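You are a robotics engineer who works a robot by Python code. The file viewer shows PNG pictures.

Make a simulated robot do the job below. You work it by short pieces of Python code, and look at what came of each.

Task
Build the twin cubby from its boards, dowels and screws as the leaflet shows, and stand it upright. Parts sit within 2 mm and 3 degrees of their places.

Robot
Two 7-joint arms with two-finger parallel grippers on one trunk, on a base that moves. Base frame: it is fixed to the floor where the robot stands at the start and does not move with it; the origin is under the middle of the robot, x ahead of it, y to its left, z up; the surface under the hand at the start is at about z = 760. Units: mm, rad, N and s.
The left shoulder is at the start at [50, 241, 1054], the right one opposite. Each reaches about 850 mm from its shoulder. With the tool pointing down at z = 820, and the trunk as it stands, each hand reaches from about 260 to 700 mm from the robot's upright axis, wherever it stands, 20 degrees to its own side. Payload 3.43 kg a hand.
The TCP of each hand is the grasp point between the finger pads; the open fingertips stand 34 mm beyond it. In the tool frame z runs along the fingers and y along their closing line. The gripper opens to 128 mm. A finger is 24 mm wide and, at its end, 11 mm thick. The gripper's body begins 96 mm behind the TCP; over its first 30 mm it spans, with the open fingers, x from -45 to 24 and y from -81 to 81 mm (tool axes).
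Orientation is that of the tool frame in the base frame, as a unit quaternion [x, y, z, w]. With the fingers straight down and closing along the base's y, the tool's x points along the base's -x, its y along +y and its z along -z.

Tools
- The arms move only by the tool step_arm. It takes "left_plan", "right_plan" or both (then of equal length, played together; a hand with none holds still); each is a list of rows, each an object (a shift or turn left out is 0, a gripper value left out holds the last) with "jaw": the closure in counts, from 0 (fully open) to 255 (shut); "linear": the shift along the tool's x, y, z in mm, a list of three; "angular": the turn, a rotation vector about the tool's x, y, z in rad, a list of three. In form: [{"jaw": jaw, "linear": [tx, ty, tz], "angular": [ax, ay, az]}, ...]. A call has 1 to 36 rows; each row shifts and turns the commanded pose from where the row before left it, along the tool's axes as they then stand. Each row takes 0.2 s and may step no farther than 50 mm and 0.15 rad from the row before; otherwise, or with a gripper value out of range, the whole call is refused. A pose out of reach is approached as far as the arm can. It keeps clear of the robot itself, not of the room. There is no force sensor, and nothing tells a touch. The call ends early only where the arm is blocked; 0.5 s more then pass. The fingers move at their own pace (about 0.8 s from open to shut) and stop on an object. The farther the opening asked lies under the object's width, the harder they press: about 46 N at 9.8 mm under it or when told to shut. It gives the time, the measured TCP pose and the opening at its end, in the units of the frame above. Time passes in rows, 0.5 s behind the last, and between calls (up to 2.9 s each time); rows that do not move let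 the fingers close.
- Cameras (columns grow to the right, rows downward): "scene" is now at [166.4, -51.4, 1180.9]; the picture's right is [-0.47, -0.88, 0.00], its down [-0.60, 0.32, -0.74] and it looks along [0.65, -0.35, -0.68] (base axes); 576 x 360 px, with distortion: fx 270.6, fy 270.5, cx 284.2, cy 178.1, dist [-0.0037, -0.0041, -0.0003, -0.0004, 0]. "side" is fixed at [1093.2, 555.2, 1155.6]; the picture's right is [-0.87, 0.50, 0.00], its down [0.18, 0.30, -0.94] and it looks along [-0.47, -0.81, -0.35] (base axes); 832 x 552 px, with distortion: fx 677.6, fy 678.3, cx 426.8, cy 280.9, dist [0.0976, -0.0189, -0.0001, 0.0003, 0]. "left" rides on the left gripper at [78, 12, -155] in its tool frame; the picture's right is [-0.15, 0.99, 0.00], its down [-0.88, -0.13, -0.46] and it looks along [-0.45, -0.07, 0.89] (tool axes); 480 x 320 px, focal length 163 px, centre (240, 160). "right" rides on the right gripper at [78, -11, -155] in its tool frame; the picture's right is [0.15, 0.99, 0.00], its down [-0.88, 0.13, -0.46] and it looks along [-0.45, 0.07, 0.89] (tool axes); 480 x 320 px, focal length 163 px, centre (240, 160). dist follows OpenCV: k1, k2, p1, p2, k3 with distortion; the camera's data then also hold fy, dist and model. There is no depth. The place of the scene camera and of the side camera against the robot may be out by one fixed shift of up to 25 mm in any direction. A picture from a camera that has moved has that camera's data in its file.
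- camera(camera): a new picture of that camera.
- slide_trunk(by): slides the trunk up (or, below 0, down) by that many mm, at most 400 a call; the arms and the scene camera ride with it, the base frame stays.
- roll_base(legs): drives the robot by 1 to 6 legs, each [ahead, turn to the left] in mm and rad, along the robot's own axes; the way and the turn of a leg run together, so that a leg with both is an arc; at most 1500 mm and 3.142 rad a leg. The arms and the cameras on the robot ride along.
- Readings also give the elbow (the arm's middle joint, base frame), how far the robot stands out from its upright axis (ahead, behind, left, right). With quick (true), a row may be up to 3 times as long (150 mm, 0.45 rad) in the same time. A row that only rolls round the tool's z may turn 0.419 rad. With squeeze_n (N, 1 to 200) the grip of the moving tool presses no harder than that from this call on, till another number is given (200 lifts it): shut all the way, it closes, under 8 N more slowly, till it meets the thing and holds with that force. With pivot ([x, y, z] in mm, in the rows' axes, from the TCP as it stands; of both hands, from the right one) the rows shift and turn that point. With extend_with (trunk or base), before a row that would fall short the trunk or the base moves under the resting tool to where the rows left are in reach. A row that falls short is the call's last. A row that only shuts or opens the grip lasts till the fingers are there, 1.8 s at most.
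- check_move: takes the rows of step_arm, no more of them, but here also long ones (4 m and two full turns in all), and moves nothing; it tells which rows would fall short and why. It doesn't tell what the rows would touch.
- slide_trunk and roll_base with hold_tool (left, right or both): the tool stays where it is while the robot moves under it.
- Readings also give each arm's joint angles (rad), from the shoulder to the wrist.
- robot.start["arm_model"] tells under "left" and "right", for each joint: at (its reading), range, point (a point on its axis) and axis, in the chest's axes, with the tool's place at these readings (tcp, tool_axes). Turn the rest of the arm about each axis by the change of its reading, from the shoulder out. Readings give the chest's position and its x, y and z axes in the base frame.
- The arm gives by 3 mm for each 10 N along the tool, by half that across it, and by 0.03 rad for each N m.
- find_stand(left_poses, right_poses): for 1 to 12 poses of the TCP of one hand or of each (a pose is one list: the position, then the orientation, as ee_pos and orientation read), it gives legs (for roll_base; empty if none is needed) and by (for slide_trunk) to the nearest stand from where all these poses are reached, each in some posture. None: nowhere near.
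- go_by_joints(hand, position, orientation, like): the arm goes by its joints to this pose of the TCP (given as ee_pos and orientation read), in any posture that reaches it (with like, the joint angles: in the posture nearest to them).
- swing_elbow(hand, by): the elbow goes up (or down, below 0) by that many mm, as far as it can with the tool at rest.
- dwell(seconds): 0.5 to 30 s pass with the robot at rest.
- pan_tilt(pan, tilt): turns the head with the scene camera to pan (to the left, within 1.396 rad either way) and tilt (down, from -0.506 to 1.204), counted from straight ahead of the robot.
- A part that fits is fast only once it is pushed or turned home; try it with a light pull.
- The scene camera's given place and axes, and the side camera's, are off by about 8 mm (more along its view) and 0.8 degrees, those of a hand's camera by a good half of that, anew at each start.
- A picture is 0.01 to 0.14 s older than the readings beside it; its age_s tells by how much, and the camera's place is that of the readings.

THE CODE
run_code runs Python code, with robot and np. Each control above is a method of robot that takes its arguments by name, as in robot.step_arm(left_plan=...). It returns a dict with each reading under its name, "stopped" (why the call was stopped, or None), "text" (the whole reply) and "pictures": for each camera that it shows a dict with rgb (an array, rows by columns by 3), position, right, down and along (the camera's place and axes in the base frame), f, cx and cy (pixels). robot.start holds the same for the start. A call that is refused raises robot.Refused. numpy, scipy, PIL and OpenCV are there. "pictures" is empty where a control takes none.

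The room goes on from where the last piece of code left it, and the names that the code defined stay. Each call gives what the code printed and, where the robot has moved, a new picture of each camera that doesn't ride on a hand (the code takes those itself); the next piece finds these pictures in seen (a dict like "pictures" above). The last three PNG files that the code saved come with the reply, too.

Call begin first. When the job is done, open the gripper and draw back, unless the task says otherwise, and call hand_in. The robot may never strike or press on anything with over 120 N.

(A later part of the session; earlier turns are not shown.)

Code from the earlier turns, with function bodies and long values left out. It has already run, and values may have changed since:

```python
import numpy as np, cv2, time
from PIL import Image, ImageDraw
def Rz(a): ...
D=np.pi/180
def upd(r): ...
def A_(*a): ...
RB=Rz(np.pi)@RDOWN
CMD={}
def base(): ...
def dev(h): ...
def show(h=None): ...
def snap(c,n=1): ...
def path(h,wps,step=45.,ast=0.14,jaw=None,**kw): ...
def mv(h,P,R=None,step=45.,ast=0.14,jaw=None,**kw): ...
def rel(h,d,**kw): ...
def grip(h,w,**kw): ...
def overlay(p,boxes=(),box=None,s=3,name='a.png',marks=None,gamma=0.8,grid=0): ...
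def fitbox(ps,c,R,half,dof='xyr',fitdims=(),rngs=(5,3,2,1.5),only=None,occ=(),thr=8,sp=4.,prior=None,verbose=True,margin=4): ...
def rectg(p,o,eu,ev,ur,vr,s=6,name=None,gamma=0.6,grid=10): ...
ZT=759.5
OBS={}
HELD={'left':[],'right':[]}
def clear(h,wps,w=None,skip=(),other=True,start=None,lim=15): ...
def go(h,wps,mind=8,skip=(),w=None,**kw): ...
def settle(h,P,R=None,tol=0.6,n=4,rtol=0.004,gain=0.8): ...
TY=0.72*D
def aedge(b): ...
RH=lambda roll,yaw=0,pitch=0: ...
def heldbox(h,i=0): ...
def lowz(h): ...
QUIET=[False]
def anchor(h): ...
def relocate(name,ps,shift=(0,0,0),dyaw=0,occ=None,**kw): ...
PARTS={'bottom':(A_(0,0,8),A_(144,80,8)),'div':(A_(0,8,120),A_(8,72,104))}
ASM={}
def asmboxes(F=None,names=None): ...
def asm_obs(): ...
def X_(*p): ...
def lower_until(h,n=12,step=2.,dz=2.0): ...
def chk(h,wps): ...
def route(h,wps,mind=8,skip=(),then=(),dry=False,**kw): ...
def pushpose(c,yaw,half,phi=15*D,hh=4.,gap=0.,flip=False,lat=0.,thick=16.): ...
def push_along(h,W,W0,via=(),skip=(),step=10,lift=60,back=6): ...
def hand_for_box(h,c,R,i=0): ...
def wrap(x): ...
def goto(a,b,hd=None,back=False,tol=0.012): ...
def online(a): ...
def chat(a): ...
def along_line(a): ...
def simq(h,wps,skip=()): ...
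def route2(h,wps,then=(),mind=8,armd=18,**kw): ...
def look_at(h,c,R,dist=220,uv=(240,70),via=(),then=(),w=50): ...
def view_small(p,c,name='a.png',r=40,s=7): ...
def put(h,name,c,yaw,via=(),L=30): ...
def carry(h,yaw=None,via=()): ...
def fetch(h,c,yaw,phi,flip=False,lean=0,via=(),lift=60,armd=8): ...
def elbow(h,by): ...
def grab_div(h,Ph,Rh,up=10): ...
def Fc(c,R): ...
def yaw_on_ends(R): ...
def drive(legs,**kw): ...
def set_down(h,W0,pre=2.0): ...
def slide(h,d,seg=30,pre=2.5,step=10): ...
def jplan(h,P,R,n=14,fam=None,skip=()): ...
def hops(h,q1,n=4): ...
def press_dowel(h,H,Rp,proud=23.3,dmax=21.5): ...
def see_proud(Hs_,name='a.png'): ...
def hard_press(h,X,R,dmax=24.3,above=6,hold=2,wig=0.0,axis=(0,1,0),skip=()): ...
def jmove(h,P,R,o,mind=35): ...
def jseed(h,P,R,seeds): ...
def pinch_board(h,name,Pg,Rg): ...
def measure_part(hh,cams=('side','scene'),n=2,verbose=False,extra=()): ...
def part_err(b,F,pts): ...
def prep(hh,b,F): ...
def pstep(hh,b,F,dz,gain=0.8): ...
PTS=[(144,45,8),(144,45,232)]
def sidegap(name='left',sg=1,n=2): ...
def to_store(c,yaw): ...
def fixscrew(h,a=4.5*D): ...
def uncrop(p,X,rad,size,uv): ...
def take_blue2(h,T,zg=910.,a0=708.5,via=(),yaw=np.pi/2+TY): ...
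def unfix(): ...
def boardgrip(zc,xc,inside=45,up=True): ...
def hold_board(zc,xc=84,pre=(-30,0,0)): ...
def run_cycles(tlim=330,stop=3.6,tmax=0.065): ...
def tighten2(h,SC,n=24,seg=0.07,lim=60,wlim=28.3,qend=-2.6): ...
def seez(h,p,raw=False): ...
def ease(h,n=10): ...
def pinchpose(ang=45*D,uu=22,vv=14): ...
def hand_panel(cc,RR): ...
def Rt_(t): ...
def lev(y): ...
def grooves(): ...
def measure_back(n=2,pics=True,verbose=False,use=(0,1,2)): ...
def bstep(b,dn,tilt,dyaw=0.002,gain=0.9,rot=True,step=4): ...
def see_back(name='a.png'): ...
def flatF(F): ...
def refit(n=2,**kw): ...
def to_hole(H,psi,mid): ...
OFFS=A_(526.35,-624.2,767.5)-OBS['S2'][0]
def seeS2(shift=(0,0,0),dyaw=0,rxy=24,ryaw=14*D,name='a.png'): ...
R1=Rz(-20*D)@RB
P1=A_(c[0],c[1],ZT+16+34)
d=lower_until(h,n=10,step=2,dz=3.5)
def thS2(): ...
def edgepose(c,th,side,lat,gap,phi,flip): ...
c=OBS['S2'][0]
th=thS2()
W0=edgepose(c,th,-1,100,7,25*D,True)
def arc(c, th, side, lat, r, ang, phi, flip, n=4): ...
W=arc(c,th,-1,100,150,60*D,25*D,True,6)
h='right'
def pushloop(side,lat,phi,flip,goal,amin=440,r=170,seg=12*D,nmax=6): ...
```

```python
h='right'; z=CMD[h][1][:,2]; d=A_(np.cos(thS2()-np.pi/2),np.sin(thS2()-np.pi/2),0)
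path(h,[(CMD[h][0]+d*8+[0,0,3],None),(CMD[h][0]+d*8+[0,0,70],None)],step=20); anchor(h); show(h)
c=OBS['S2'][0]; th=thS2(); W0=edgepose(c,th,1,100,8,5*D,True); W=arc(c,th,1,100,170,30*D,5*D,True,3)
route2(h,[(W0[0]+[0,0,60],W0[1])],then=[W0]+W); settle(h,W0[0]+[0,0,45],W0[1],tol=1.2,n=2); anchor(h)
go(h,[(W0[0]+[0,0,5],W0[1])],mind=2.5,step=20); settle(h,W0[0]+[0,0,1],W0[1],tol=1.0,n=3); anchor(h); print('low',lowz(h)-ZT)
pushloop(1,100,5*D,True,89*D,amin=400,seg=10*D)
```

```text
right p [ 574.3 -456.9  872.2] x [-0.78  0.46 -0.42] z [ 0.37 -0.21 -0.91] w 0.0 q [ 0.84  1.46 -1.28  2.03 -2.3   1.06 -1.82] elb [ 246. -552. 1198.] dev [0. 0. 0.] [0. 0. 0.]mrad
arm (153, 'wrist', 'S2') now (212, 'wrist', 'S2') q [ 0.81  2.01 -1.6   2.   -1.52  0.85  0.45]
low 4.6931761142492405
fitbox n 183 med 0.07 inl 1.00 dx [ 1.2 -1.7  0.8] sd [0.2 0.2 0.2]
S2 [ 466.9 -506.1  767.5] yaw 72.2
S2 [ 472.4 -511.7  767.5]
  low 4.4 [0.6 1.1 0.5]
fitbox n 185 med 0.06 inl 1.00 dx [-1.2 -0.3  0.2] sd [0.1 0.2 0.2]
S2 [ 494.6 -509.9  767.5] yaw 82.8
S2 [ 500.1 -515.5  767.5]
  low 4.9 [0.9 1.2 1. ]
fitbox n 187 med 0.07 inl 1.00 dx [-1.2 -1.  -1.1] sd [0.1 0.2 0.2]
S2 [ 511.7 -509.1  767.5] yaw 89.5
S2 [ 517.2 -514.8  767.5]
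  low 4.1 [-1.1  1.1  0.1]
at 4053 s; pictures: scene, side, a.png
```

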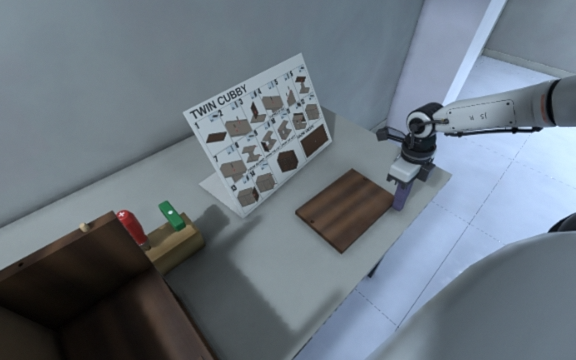

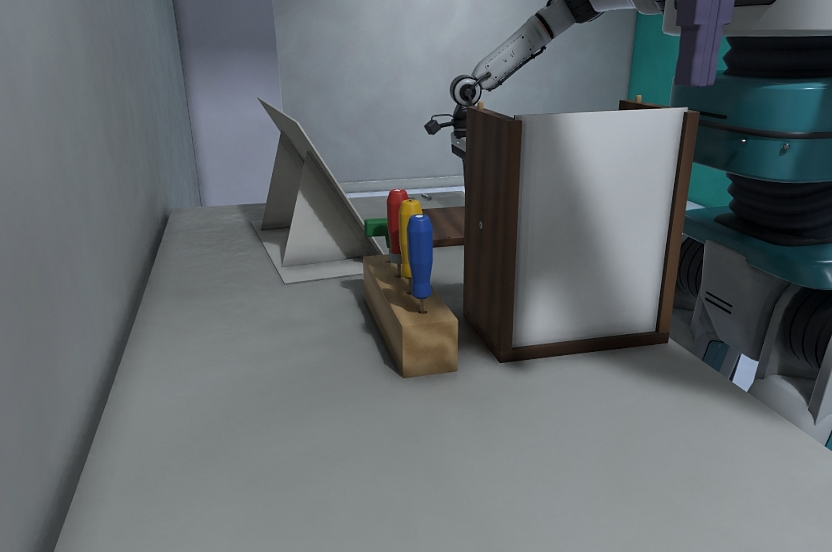

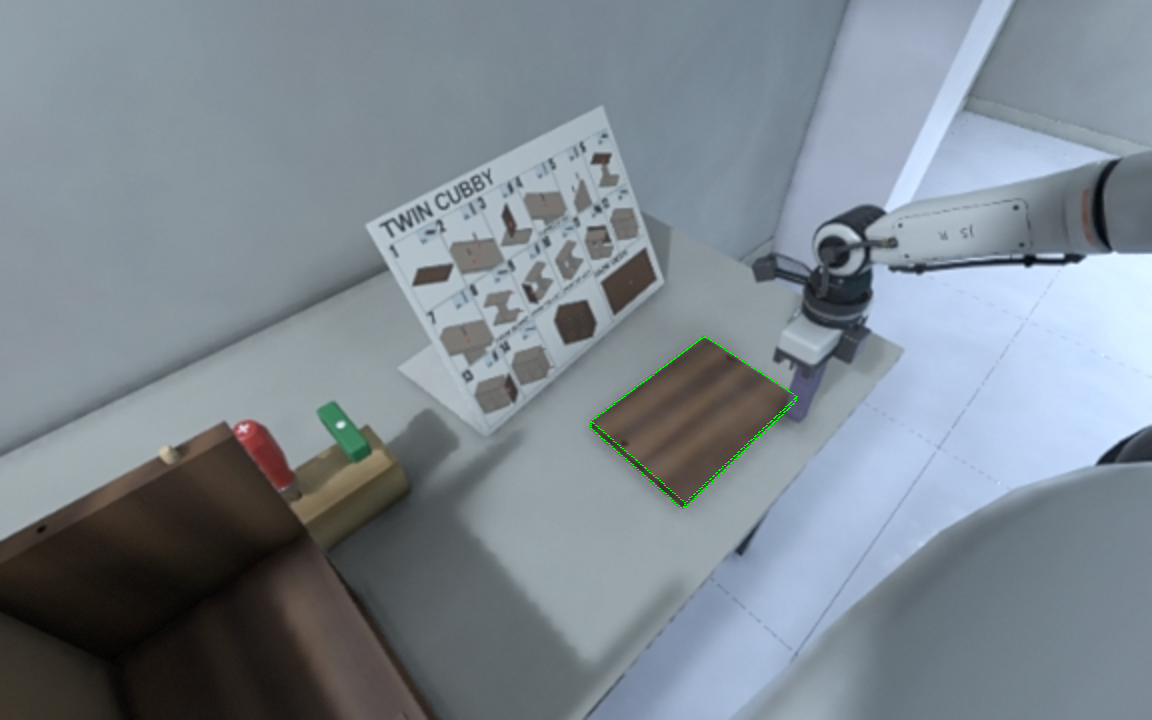

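```python
h='right'; path(h,[(CMD[h][0]+[-8,0,3],None),(CMD[h][0]+[-8,0,70],None)],step=20); anchor(h); grip(h,110)
c=OBS['S2'][0]; W0=pushpose(c,TY,80.,phi=15*D,gap=8); ct=A_(aedge(c[1])+27,c[1],c[2]); Wm=pushpose((c+ct)/2,TY,80.,phi=15*D); W1=pushpose(ct,TY,80.,phi=15*D); print(ct)
route2(h,[(W0[0]+[0,0,60],W0[1])],then=[W0,W1])
push_along(h,[Wm,W1],W0,skip=('S2',))
seeS2(shift=ct-c,rxy=12,ryaw=4*D); show(h)
```

```text
[ 395.94 -514.82  767.5 ]
arm (149, 'wrist', 'S2') now (205, 'wrist', 'leaflet') q [ 1.02  1.39 -1.35  1.56 -1.71  0.99  0.18]
low z 2.345019479520033
end dev [-0.2 -0.4  1.5] low 5.2
fitbox n 183 med 0.10 inl 1.00 dx [-0.7 -0.6 -1.5] sd [0.1 0.2 0.2]
S2 [ 389.7 -509.8  767.5] yaw 90.6
S2 [ 395.2 -515.4  767.5]
right p [ 487.3 -515.3  859. ] x [0.97 0.01 0.26] z [ 0.26  0.01 -0.97] w 110.5 q [ 0.82  1.76 -1.38  1.94 -1.72  0.75  0.25] elb [ 178. -554. 1250.] dev [0. 0. 0.] [0. 0. 0.]mrad
at 4067 s; pictures: scene, side, a.png
```

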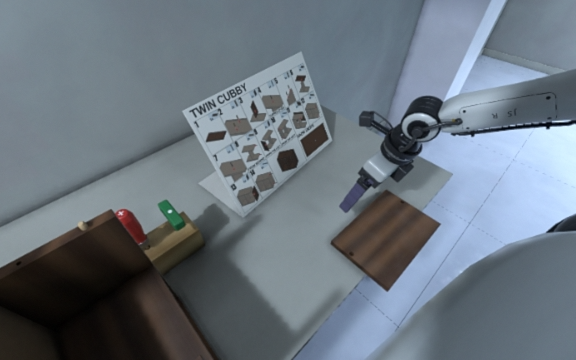

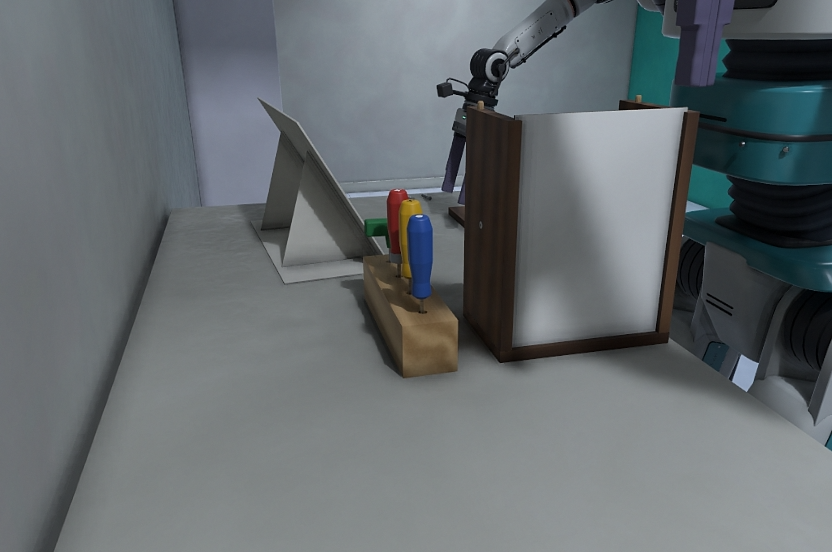

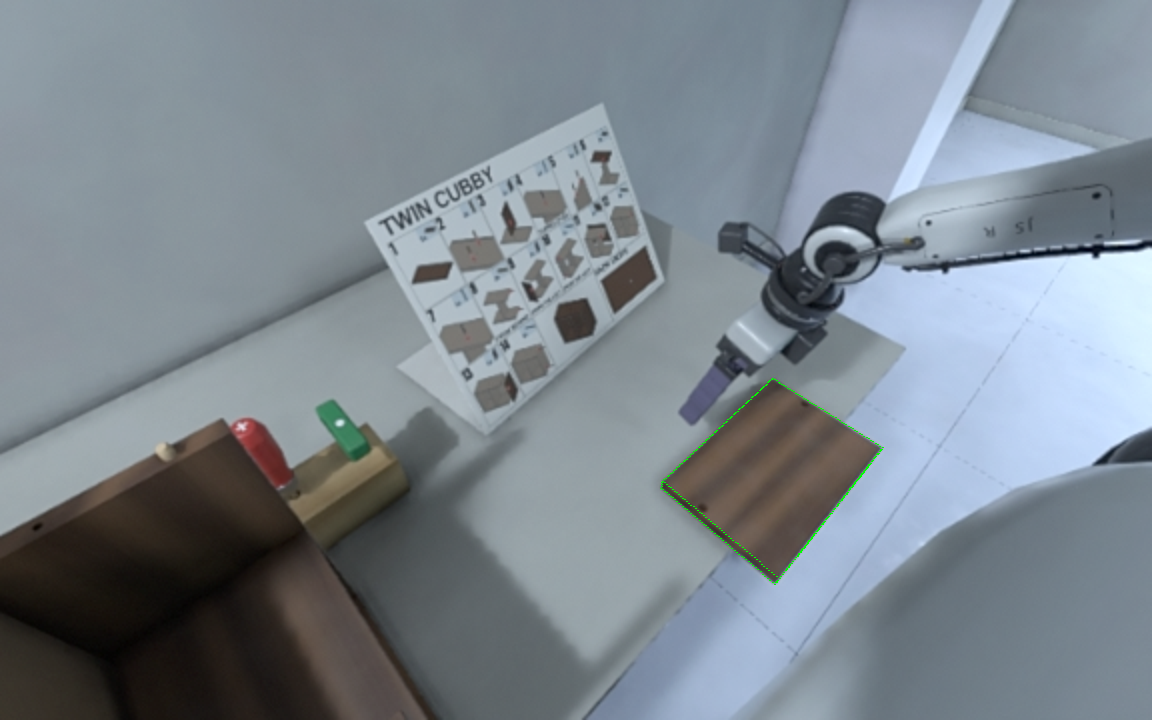

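```python
h='right'; anchor(h); route2(h,[(A_(500,-500,950),Rz(0)@RB)]); grip(h,46)
drive([[-330-base()[0],0]]); r=upd(robot.pan_tilt(pan=-0.6,tilt=0.8))
c=OBS['S2'][0]; th=thS2(); Rg=RH(np.pi/2,th-np.pi/2-TY); Pg=c-Rg[:,2]*(80-16); print(Pg,Rg.round(2),aedge(c[1])-Pg[0])
Ppre=Pg+A_(-110-130,0,60)
o=jseed(h,Ppre,Rg,[[0,1.06,-1,1.6,1.57,.96,-2.1],[0,1.0,-0.6,1.6,1.2,1.0,-2.1]])
show()
```

```text
arm (241, 'upper', 'asm_top') now (242, 'upper', 'asm_top') q [ 0.94  1.62 -1.07  1.87 -1.58  1.44  0.26]
base [-324.94   -1.47   -0.  ] 
[ 331.25 -516.11  767.5 ] [[ 0.01  0.    1.  ]
 [-1.   -0.    0.01]
 [ 0.   -1.    0.  ]] 37.69184721120348
[-0.07  1.23 -1.02  1.38  1.43  1.1  -1.68] 0.91 (176.9, 'S2') (311, 'wrist', 'S2') zmin 828
[-0.29  1.16 -0.69  1.38  1.28  0.99 -1.65] 0.86 (173.9, 'S2') (303, 'wrist', 'S2') zmin 828
left p [  68.1  333.  1150.1] x [ 0.01  1.   -0.  ] z [-0. -0. -1.] w 0.0 q [ 1.93  1.16 -1.46  1.87  1.86 -1.95 -0.79] elb [-141.  513. 1273.] dev [-1.2  0.9  0.1] [0. 0. 0.]mrad
right p [  20.6 -497.6  950.3] x [1. 0. 0.] z [ 0. -0. -1.] w 46.5 q [ 0.94  1.62 -1.07  1.87 -1.58  1.44  0.26] elb [-272. -554. 1224.] dev [0.8 0.4 0.3] [0. 0. 0.]mrad
t 4073.7 base [-325.47   -1.41   -0.  ] chestz 1218.2 stopped None
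at 4074 s; pictures: scene, side
```

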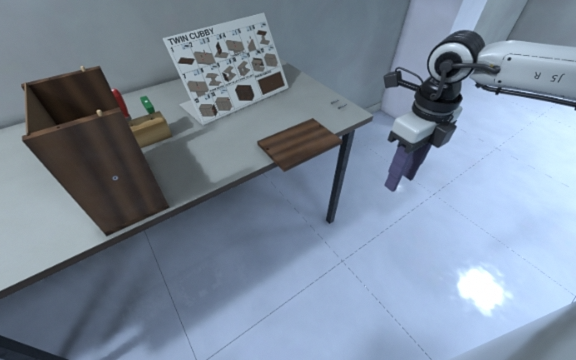

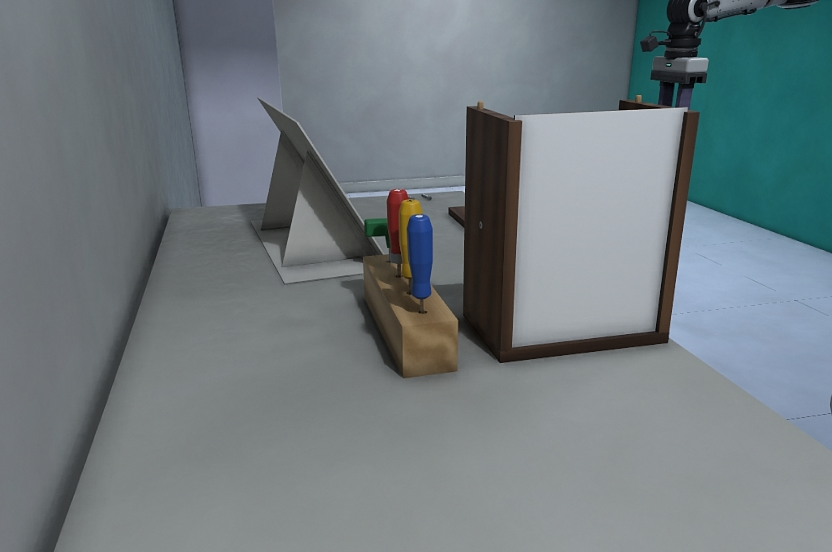

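```python
h='right'; jmove(h,Ppre,Rg,o); drive([[-195-base()[0],0]]); anchor(h)
go(h,[(Pg+[-110,0,45],Rg)],mind=10); settle(h,Pg+[-110,0,45],Rg,tol=1.5,n=2); anchor(h)
pr=snap('right',3); b=fitbox([pr],*OBS['S2'],dof='xyr',rngs=(4,3,2,1.5)); print(b[0],np.arctan2(b[1][1,0],b[1][0,0])/D)
overlay(pr,[b,OBS['table']],s=2.5,name='a.png'); show(h)
```

```text
right p [  91.7 -515.2  827.4] x [ 0.01 -1.   -0.  ] z [ 1.    0.01 -0.  ] w 46.5 q [-0.11  1.22 -0.96  1.38  1.41  1.08 -1.67] elb [-282. -528. 1097.] dev [0. 0. 0.] [0. 0. 0.]mrad
base [-196.35   -9.21   -0.  ] 
fitbox n 164 med 0.06 inl 1.00 dx [ 2.5  0.6 -0. ] sd [0.5 0.2 0.3]
[ 397.76 -514.89  767.5 ] 90.58176218228512
right p [ 221.8 -516.4  813.8] x [ 0.01 -1.   -0.  ] z [ 1.    0.01 -0.  ] w 46.5 q [-0.1   1.17 -0.97  1.32  1.38  1.09 -1.65] elb [-146. -521. 1082.] dev [0. 0. 0.] [0. 0. 0.]mrad
at 4081 s; pictures: scene, side, a.png
```

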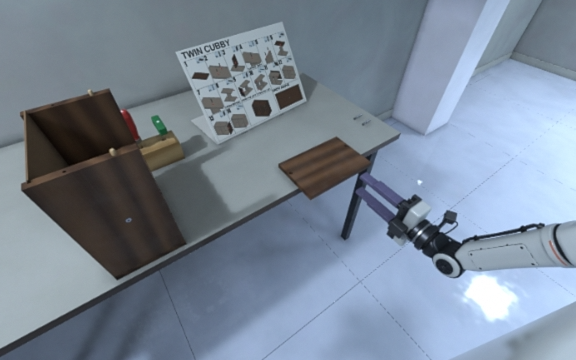

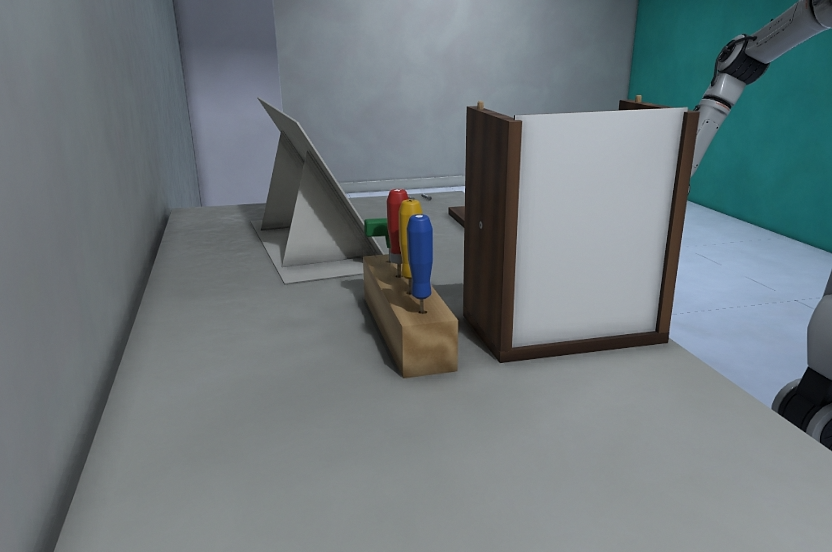

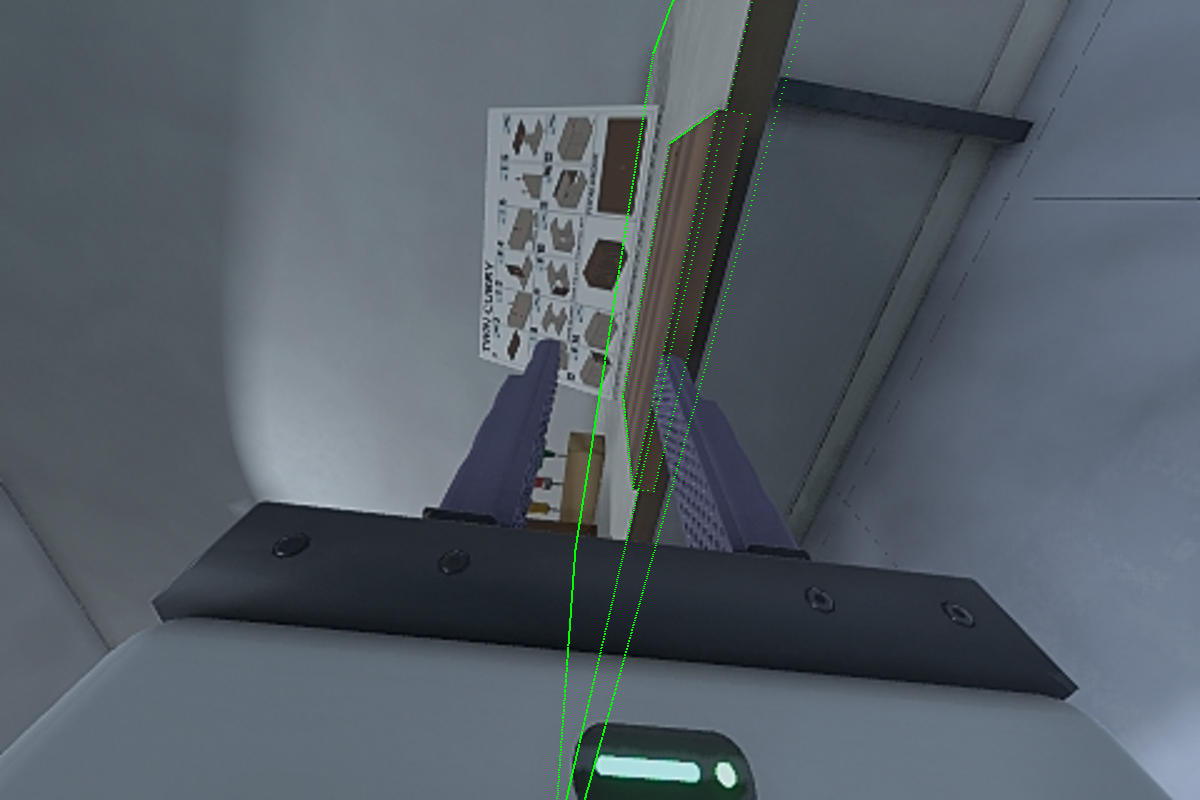

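```python
h='right'; OBS['S2']=((b[0]+OBS['S2'][0])/2,b[1],b[2]); c=OBS['S2'][0]; Pg=A_(330.,c[1]-0.7,768.0)
go(h,[(Pg+[-70,0,0],Rg)],mind=8,step=20); settle(h,Pg+[-65,0,0],Rg,tol=1.0,n=2); anchor(h)
w=pinch_board(h,'S2',Pg,Rg); show(h)
pr=snap('right',2); overlay(pr,[heldbox(h)],s=2,name='a.png')
CEN=(-152,0,120); RP=np.array([[0,0,-1.],[0,1,0],[1,0,0]])
F=ASM['F']; Rt=F[1]@RP; print(Rt.round(2),heldbox(h)[1].round(2),(Rz(np.pi/2)@heldbox(h)[1]).round(2)); print(PTS)
```

```text
w 15.9
right p [ 328.9 -512.7  858. ] x [ 0.01 -1.    0.  ] z [ 1.    0.01 -0.01] w 15.9 q [ 0.14  1.14 -0.91  1.31  1.36  0.79 -1.67] elb [-117. -517. 1078.] dev [0. 0. 0.] [0. 0. 0.]mrad
[[-1.  0. -0.]
 [-0. -1. -0.]
 [-0.  0.  1.]] [[-0.01 -1.    0.01]
 [ 1.   -0.01  0.  ]
 [ 0.    0.01  1.  ]] [[-1.    0.01 -0.  ]
 [-0.01 -1.    0.01]
 [ 0.    0.01  1.  ]]
[(144, 45, 8), (144, 45, 232)]
at 4090 s; pictures: scene, side, a.png
```

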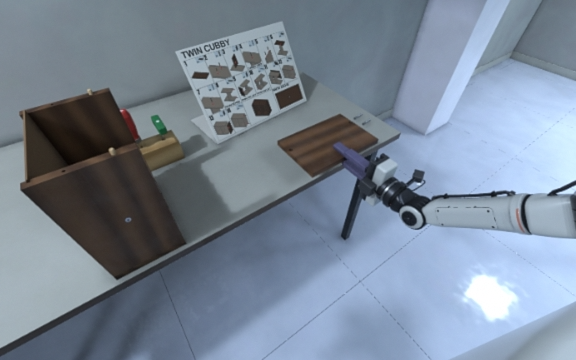

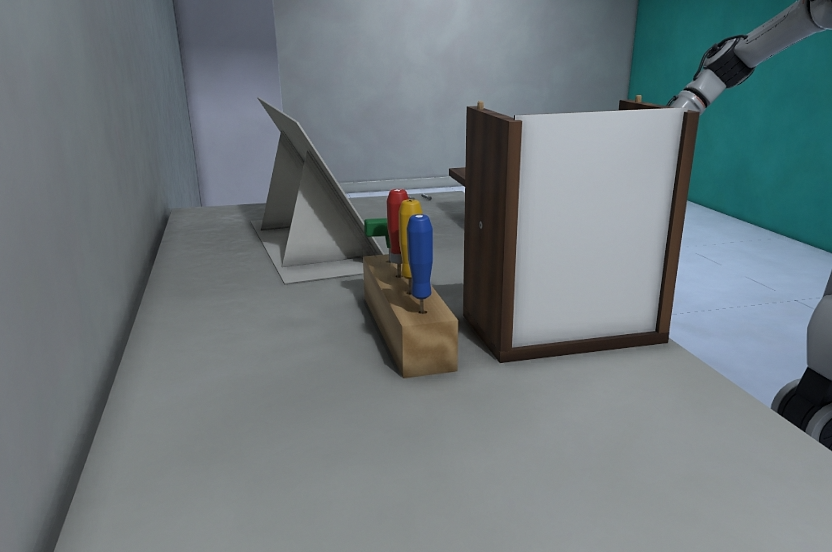

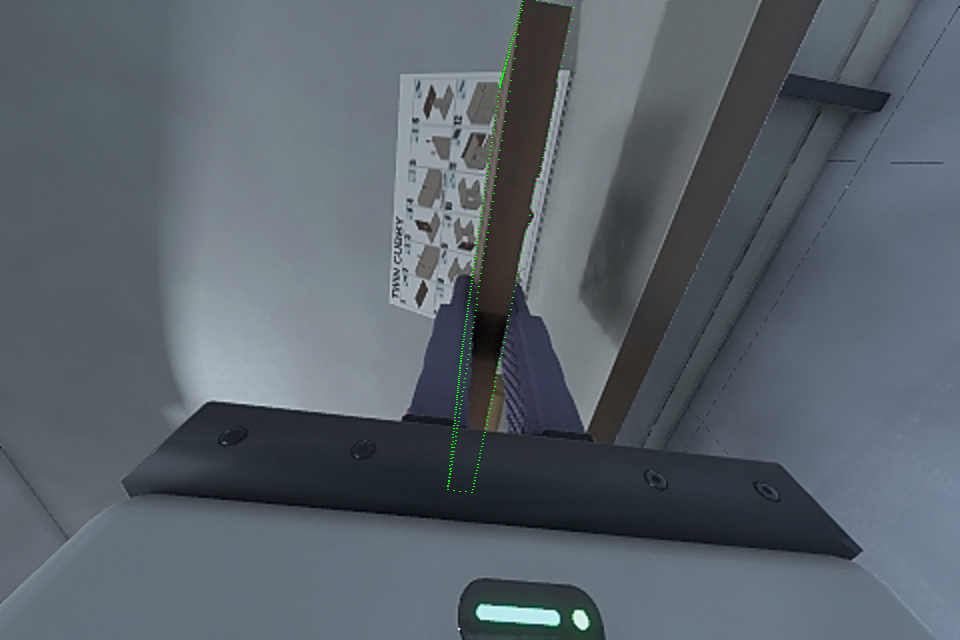

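```python
h='right'; anchor(h); PTS=[(-144,45,8),(-144,45,232),(-144,-69.5,8),(-144,-69.5,232)]
Pt,Rt_h=hand_for_box(h,X_(-152,0,120)+[0,0,50],Rt); dB=A_(92-base()[0],0,0)
P1=Pt-dB+[0,-200,10]; print(Pt,P1)
for mid in ([(A_(300,-450,1000),Rz(45*D)@Rg)],[(A_(280,-400,950),Rz(45*D)@Rg),(A_(230,-280,1000),Rt_h)]):
    w=mid+[(P1,Rt_h)]; t=chk(h,w); print(t[:300],clear(h,w,lim=60))
    if 'every row' in t: break
go(h,w,mind=30,step=30,ast=0.1); anchor(h); show(h)
```

```text
[ 494.8   -49.47 1122.2 ] [ 206.96 -249.47 1132.2 ]
every row is in reach {}
right p [ 206.6 -250.9 1132.7] x [1.   0.   0.02] z [-0.  1. -0.] w 15.9 q [ 0.81  1.38 -0.96  1.68 -0.12  1.31 -0.14] elb [ -83. -547. 1174.] dev [0. 0. 0.] [0. 0. 0.]mrad
at 4094 s; pictures: scene, side
```

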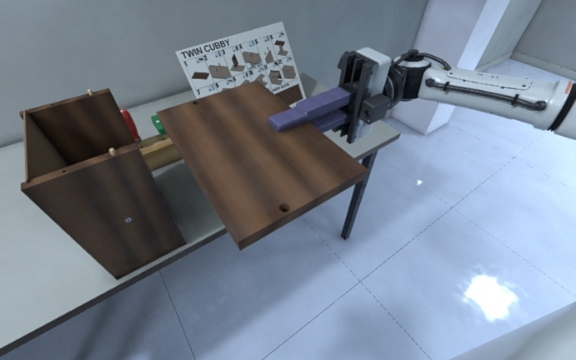

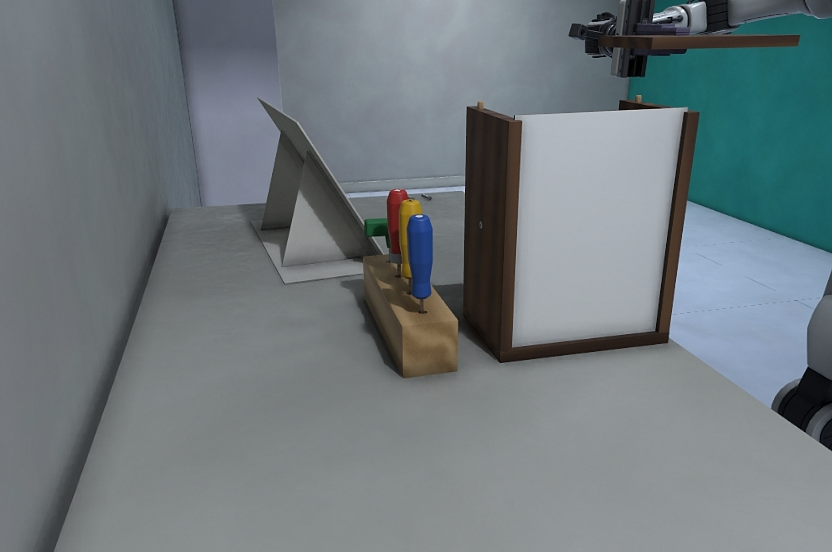

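```python
h='right'; r=upd(robot.pan_tilt(pan=0.0,tilt=0.8)); drive([[92-base()[0],0]]); ps=refit(2); F=ASM['F']; Rt=F[1]@RP
anchor(h); Pt,Rt_h=hand_for_box(h,X_(-152,0,120)+[0,0,45],Rt)
print(chk(h,[(Pt,Rt_h),(Pt-[0,0,50],Rt_h)]))
go(h,[(Pt,Rt_h)],mind=12,step=25); settle(h,Pt-[0,0,18],Rt_h,tol=1.2,n=3); anchor(h)
ps,b,F=measure_part(h,verbose=True); e=prep(h,b,F); show(h)
overlay(ps[0],[b]+asmboxes(),box=(430,40,730,200),s=4,name='a.png'); overlay(ps[1],[b],s=2,name='b.png')
```

```text
base [100.93  -4.59  -0.01] 
fitasm n [396, 331] med 0.17 inl 0.96 dx [0.  0.1 0.1]
centre [495.3  18.7 919.5] yaw 0.19
every row is in reach
fitbox n 343 med 0.10 inl 0.99 dx [-0.4 -0.3  1.  -0.   0.1  0.3] sd [0.1 0.1 0.1 0.1 0.1 0.1]
fitasm n [398, 146] med 0.13 inl 0.98 dx [ 0.  -0.1 -0.1]
[[-0.2, -2.1, 27.3], [-0.2, -1.3, 27.1], [0.3, -2.1, 27.5], [0.3, -1.3, 27.3]] [ 0.1  -0.03 -0.21] dev [0. 0. 0.] [0. 0. 0.] C [495.3  18.6]
right p [ 494.8  -50.9 1098.4] x [1. 0. 0.] z [-0.  1.  0.] w 15.9 q [ 0.83  1.02 -1.08  1.98 -0.39  0.71 -0.  ] elb [ 286. -502. 1104.] dev [0. 0. 0.] [0. 0. 0.]mrad
at 4102 s; pictures: scene, side, a.png, b.png
```

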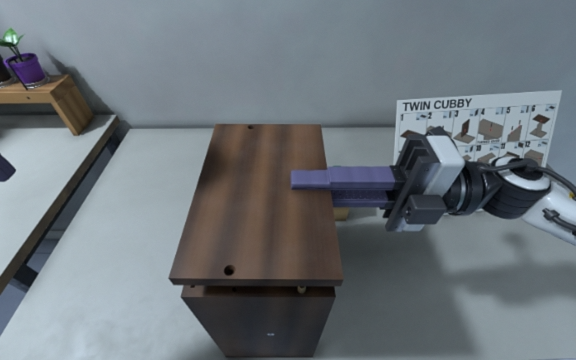

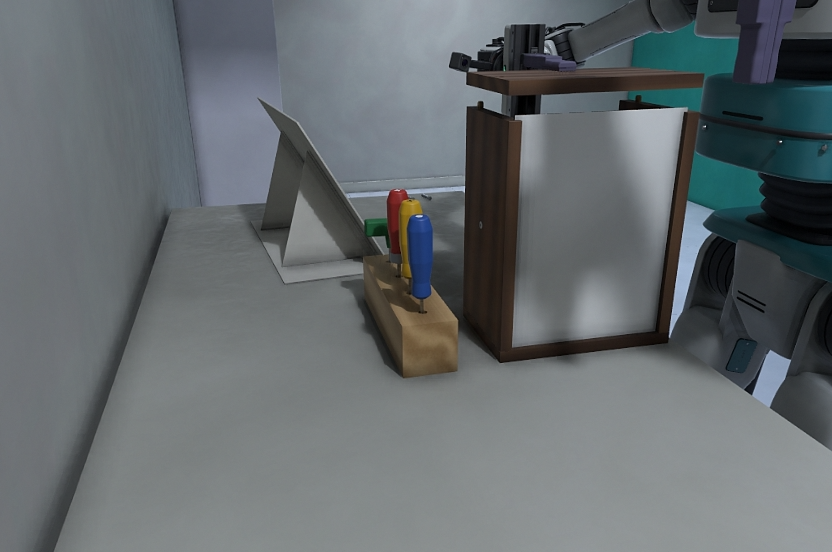

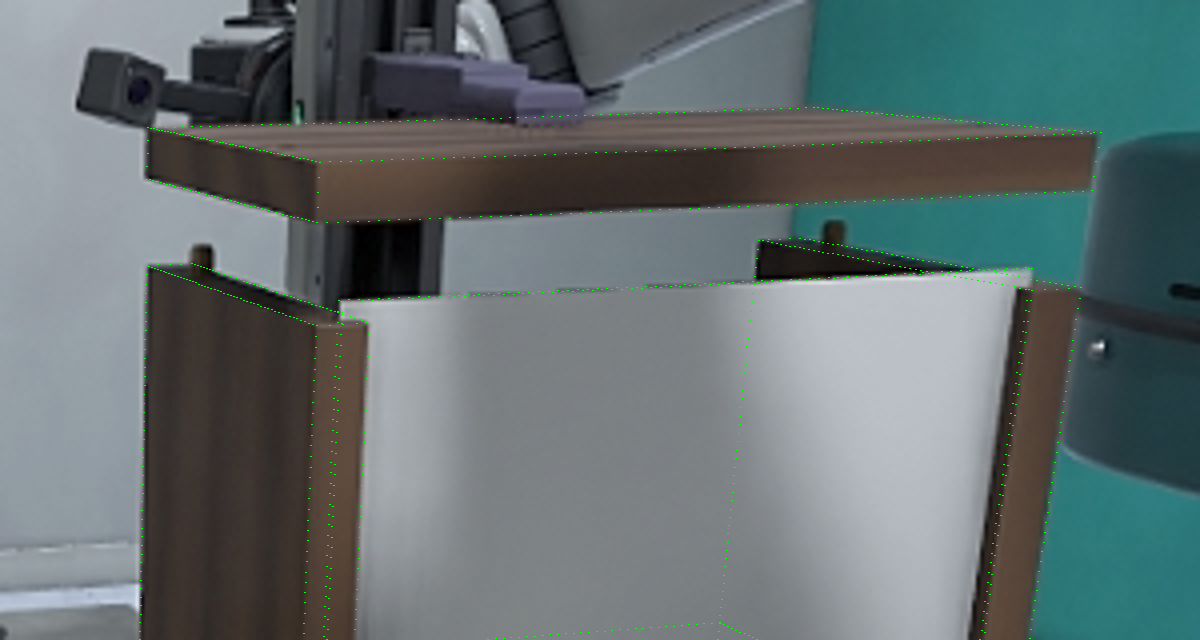

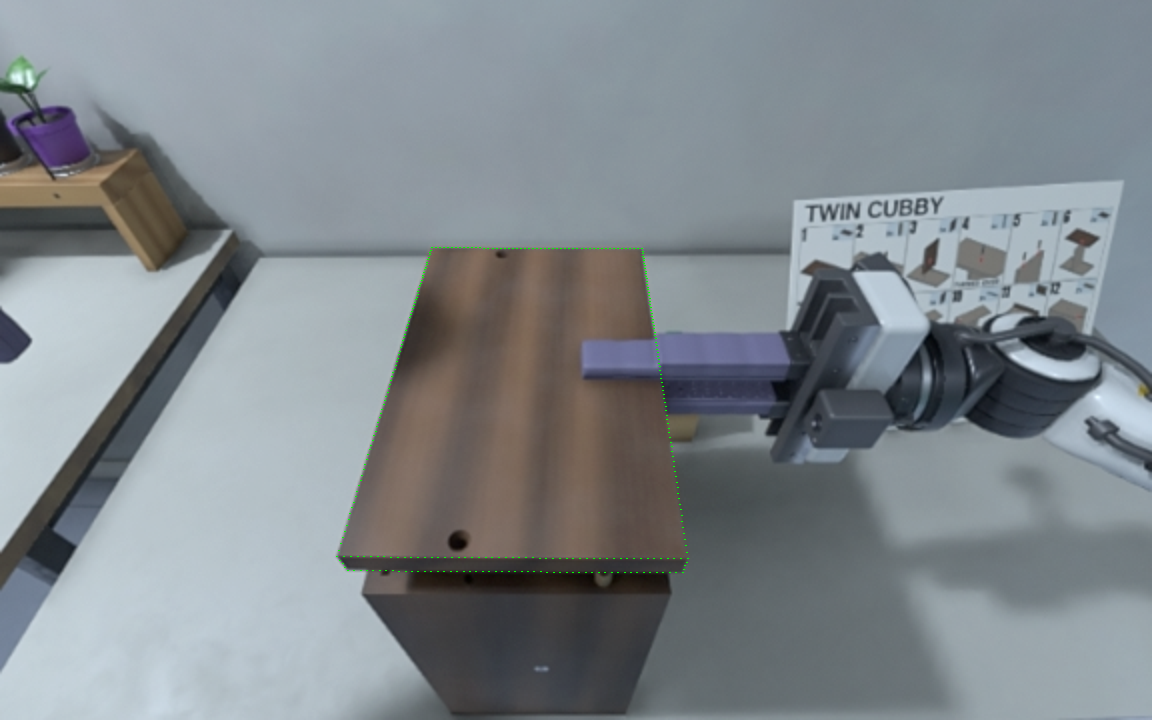

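```python
h='right'
for dz in (16,13,12):
    pstep(h,b,F,dz); ps,b,F=measure_part(h); e=prep(h,b,F)
for i in range(3):
    if np.abs(e[:2,:2]).max()<0.55: break
    pstep(h,b,F,11.5,gain=0.7); ps,b,F=measure_part(h); e=prep(h,b,F)
overlay(ps[0],[],box=(430,60,730,160),s=4,name='a.png')
```

```text
[[-0.2, -0.5, 15.9], [-0.2, 0.2, 16.0], [0.1, -0.5, 16.2], [0.1, 0.2, 16.3]] [ 0.17  0.02 -0.17] dev [0.1 1.1 1.8] [ 1.  1. -2.] C [495.4  18.7]
[[-0.5, 1.3, 13.6], [-0.4, 0.1, 13.8], [-1.1, 1.3, 14.0], [-1.1, 0.1, 14.1]] [0.17 0.03 0.31] dev [-0.6  1.9  1.8] [3. 3. 6.] C [495.4  18.7]
[[1.3, -0.6, 11.0], [1.3, 0.6, 11.2], [1.9, -0.6, 10.5], [1.9, 0.6, 10.7]] [-0.29  0.05 -0.29] dev [0.7 2.9 0.3] [-3.  3.  0.] C [495.4  18.7]
[[-0.6, 0.3, 11.4], [-0.6, -0.7, 11.7], [-1.2, 0.3, 10.8], [-1.2, -0.7, 11.1]] [-0.27  0.07  0.26] dev [-0.5  0.8  0.7] [-4.  7.  5.] C [495.4  18.7]
[[-0.6, 0.1, 11.2], [-0.6, -0.8, 11.5], [-1.1, 0.1, 11.9], [-1.1, -0.8, 12.1]] [0.32 0.07 0.25] dev [-0.6  0.4  0.4] [1. 6. 9.] C [495.4  18.7]
[[-0.5, -1.0, 12.5], [-0.5, 0.2, 12.8], [0.1, -1.0, 12.1], [0.1, 0.2, 12.4]] [-0.18  0.08 -0.3 ] dev [-0.6  0.9  1.2] [-3.  7.  2.] C [495.4  18.7]
at 4105 s; pictures: scene, side, a.png
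```

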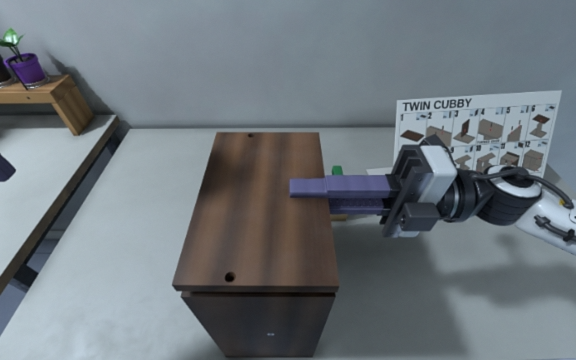

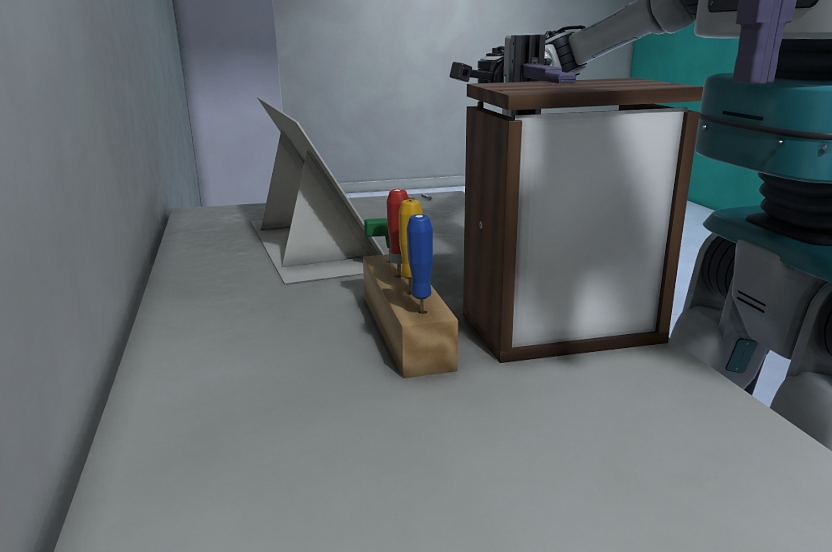

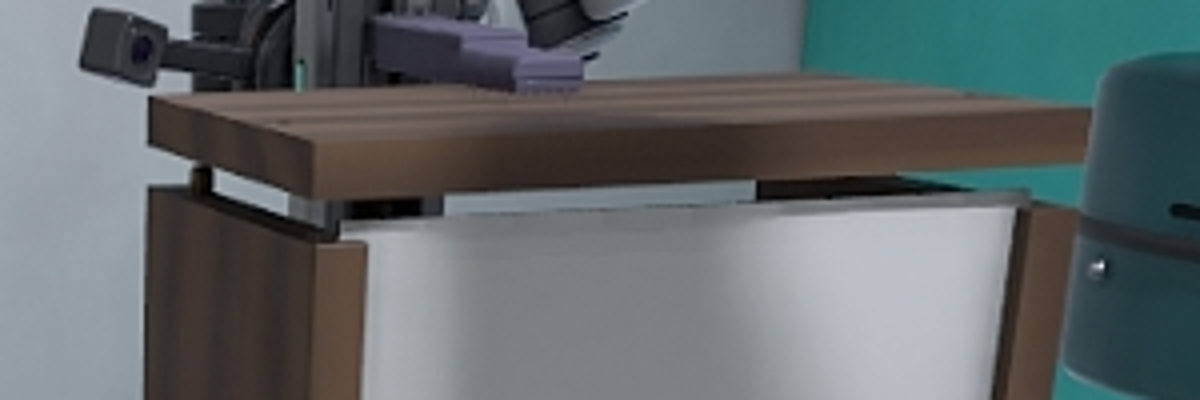

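```python
h='right'
for i in range(6):
    m=e[:2].mean(0); rel(h,(-0.6*m[0],-0.6*m[1],-2.)); ps,b,F=measure_part(h); e=prep(h,b,F)
    if dev(h)[0][2]>5 or e[:2,2].max()<5: break
overlay(ps[0],[],box=(430,60,730,160),s=4,name='a.png')
```

```text
[[-0.8, -0.1, 10.5], [-0.8, 1.0, 10.9], [-0.3, -0.1, 10.2], [-0.3, 1.0, 10.6]] [-0.13  0.1  -0.27] dev [-1.7  2.3  1.8] [-3.  7.  2.] C [495.4  18.7]
[[0.4, -0.4, 8.5], [0.4, 0.6, 8.9], [1.0, -0.4, 8.2], [1.0, 0.6, 8.7]] [-0.11  0.13 -0.26] dev [-0.3  1.2  0.9] [-3.  7.  2.] C [495.4  18.7]
[[0.4, -0.5, 7.3], [0.4, 0.3, 7.0], [0.8, -0.5, 7.4], [0.8, 0.3, 7.1]] [ 0.02 -0.07 -0.21] dev [-1.2  2.1  1.6] [-1.  5.  2.] C [495.4  18.7]
[[-0.9, 0.1, 7.0], [-0.9, -0.2, 6.6], [-1.0, 0.1, 6.9], [-1.0, -0.2, 6.5]] [-0.07 -0.1   0.08] dev [-0.8  0.6  4.6] [0. 4. 3.] C [495.5  18.8]
[[-2.6, 0.2, 6.1], [-2.6, -0.2, 5.6], [-2.8, 0.2, 6.3], [-2.8, -0.2, 5.8]] [ 0.11 -0.11  0.1 ] dev [-2.2  1.7  4.3] [4. 4. 6.] C [495.4  18.9]
[[-0.6, 0.2, 4.9], [-0.6, -0.3, 4.8], [-0.9, 0.2, 5.7], [-0.9, -0.3, 5.5]] [ 0.39 -0.04  0.13] dev [-3.4  1.3  5.8] [8. 6. 5.] C [495.4  18.8]
at 4109 s; pictures: scene, side, a.png
```

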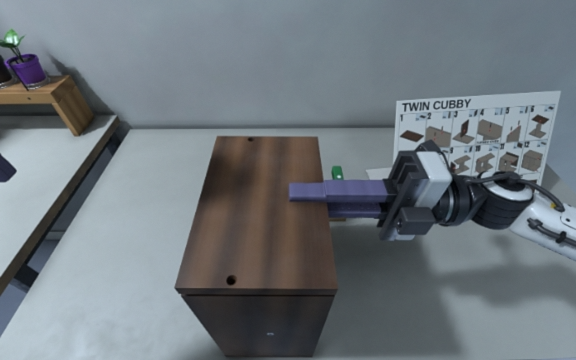

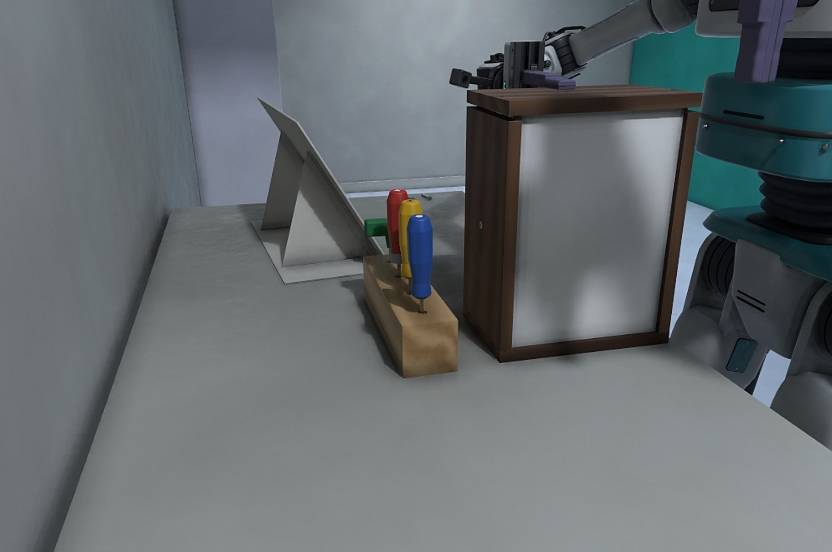

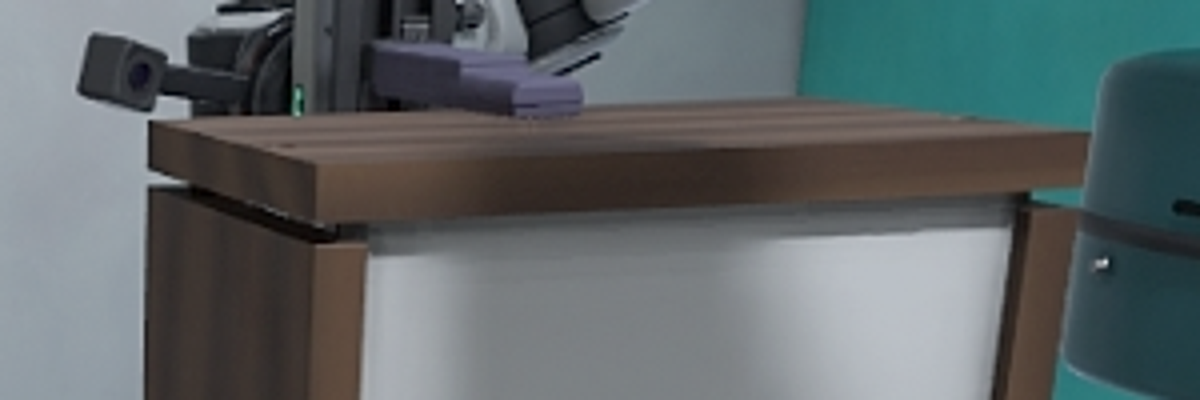

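```python
h='right'; d=dev(h)[0]; rel(h,d*[0.8,0.8,0.9],step=3); grip(h,48); HELD[h]=[]; anchor(h)
PARTS['right']=(A_(-157,0,120),A_(8,80,120)); asm_obs(); OBS.pop('dowF',None); OBS.pop('dowN',None)
z=CMD[h][1][:,2]; go(h,[(CMD[h][0]-z*100,None)],mind=4,step=20); anchor(h)
route2(h,[(A_(450,-330,1000),CMD[h][1])],mind=10)
e=sidegap('right',-1,3)
def see_gap(name='a.png'):
    p=snap('side',4); I=[rectg(p,X_(-144,-80,z),(-1,0,0),(0,0,1),(-20,20),(-10,26),s=10,gamma=0.6,grid=4) for z in (14,120,226)]
    I+=[rectg(p,X_(-144,y,0),(0,1,0),(0,0,1),(-40,40),(-10,26),s=10,gamma=0.6,grid=4) for y in (45,)]
    Image.fromarray(np.vstack([np.hstack(I[:3]),np.pad(I[3],((0,0),(0,np.hstack(I[:3]).shape[1]-I[3].shape[1]),(0,0)))])).save(name)
see_gap()
```

```text
dev jump right [0. 0. 0.] [-2.2 -6.9 -1.9] rows 5
arm (191, 'wrist', 'table') now (190, 'wrist', 'table') q [ 0.48  1.37 -1.    1.38 -0.11  1.6  -0.54]
gap [[-0.3, 0.3, 5.1], [-0.3, -0.3, 4.9], [-0.7, 0.3, 4.2], [-0.7, -0.3, 4.0]]
at 4114 s; pictures: scene, side, a.png
```

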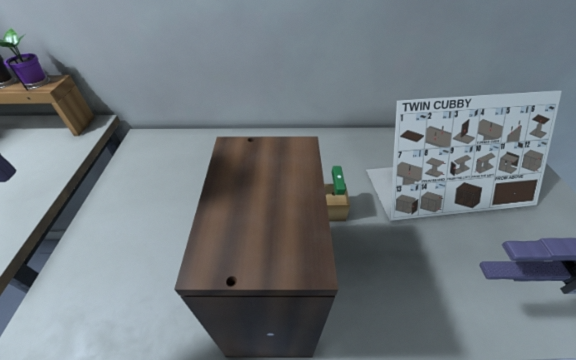

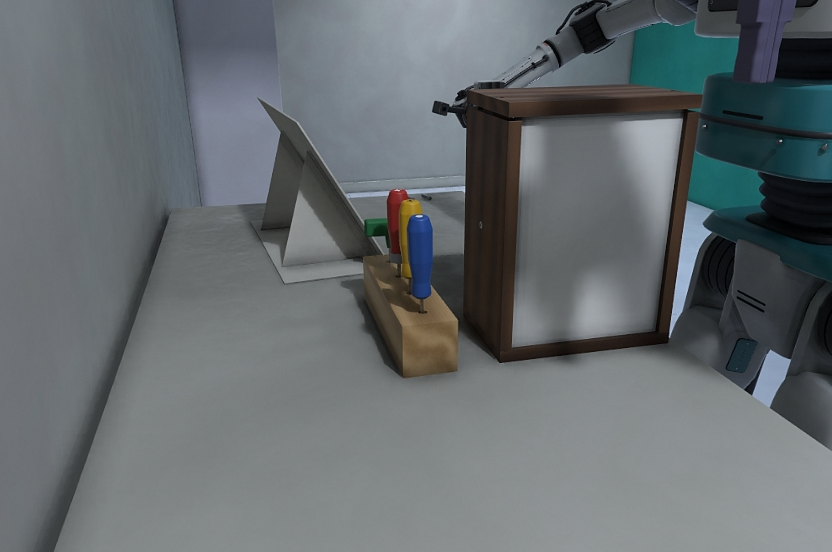

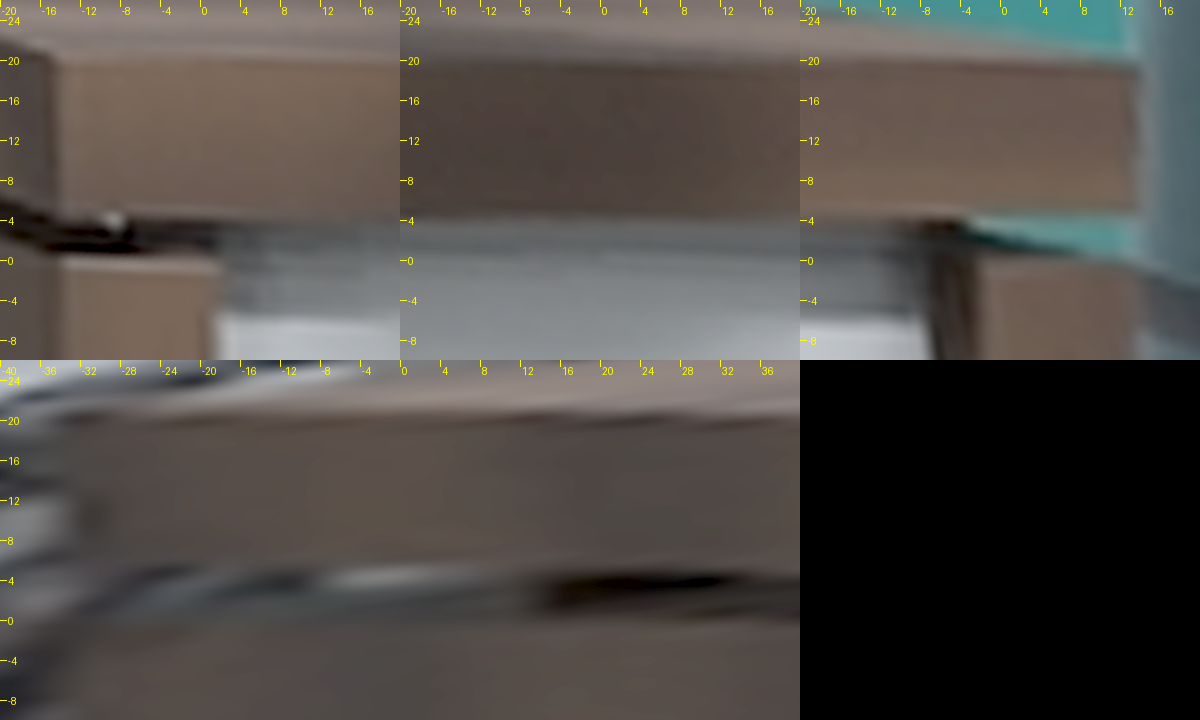

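```python
h='left'; anchor(h); Rp=Rz(60*D)@RB; QUIET[0]=True
def press_side(zc,gap,dmax,y=42,hold=1):
    X=X_(-160-gap,y,zc); anchor('left'); route2('left',[(X+[0,0,34+28],Rp)],then=[(X+[0,0,15],Rp)]); hard_press('left',X,Rp,dmax=dmax,hold=hold,skip=('asm_right',))
route2(h,[(A_(540,200,1170),Rp)])
press_side(16,5,12); e=sidegap('right',-1,2)
press_side(224,e[1][2],20); e=sidegap('right',-1,2)
```

```text
arm (235, 'wrist', 'asm_right') now (235, 'wrist', 'asm_right') q [ 1.99  0.75 -1.53  1.7   1.92 -1.85 -1.08]
arm (146, 'wrist', 'asm_right') now (187, 'upper', 'asm_right') q [ 1.94  0.02 -1.59  1.06  1.9  -1.74 -1.03]
[[1.6, -1.3], [0.3, 0.4], [0.0, 3.1], [-1.1, 5.0], [-1.7, 7.4], [-3.9, 8.2], [-3.3, 11.8], [-3.4, 11.7]]
gap [[-0.1, 0.4, 0.7], [-0.1, -0.3, 3.4], [-0.5, 0.4, 0.3], [-0.5, -0.3, 3.0]]
arm (148, 'wrist', 'asm_right') now (196, 'wrist', 'asm_right') q [ 2.04  0.19 -1.45  1.88  2.07 -1.61 -0.36]
[[1.6, -1.9], [-0.1, -0.6], [-0.3, 2.2], [-1.8, 3.7], [-2.2, 6.3], [-2.7, 8.8], [-1.9, 12.6], [-1.9, 15.6], [-1.9, 18.6], [-1.9, 20.0], [-1.9, 20.0]]
gap [[-0.4, 0.3, 0.7], [-0.4, -0.2, -0.1], [-0.7, 0.3, 0.7], [-0.7, -0.2, -0.1]]
at 4134 s; pictures: scene, side
```

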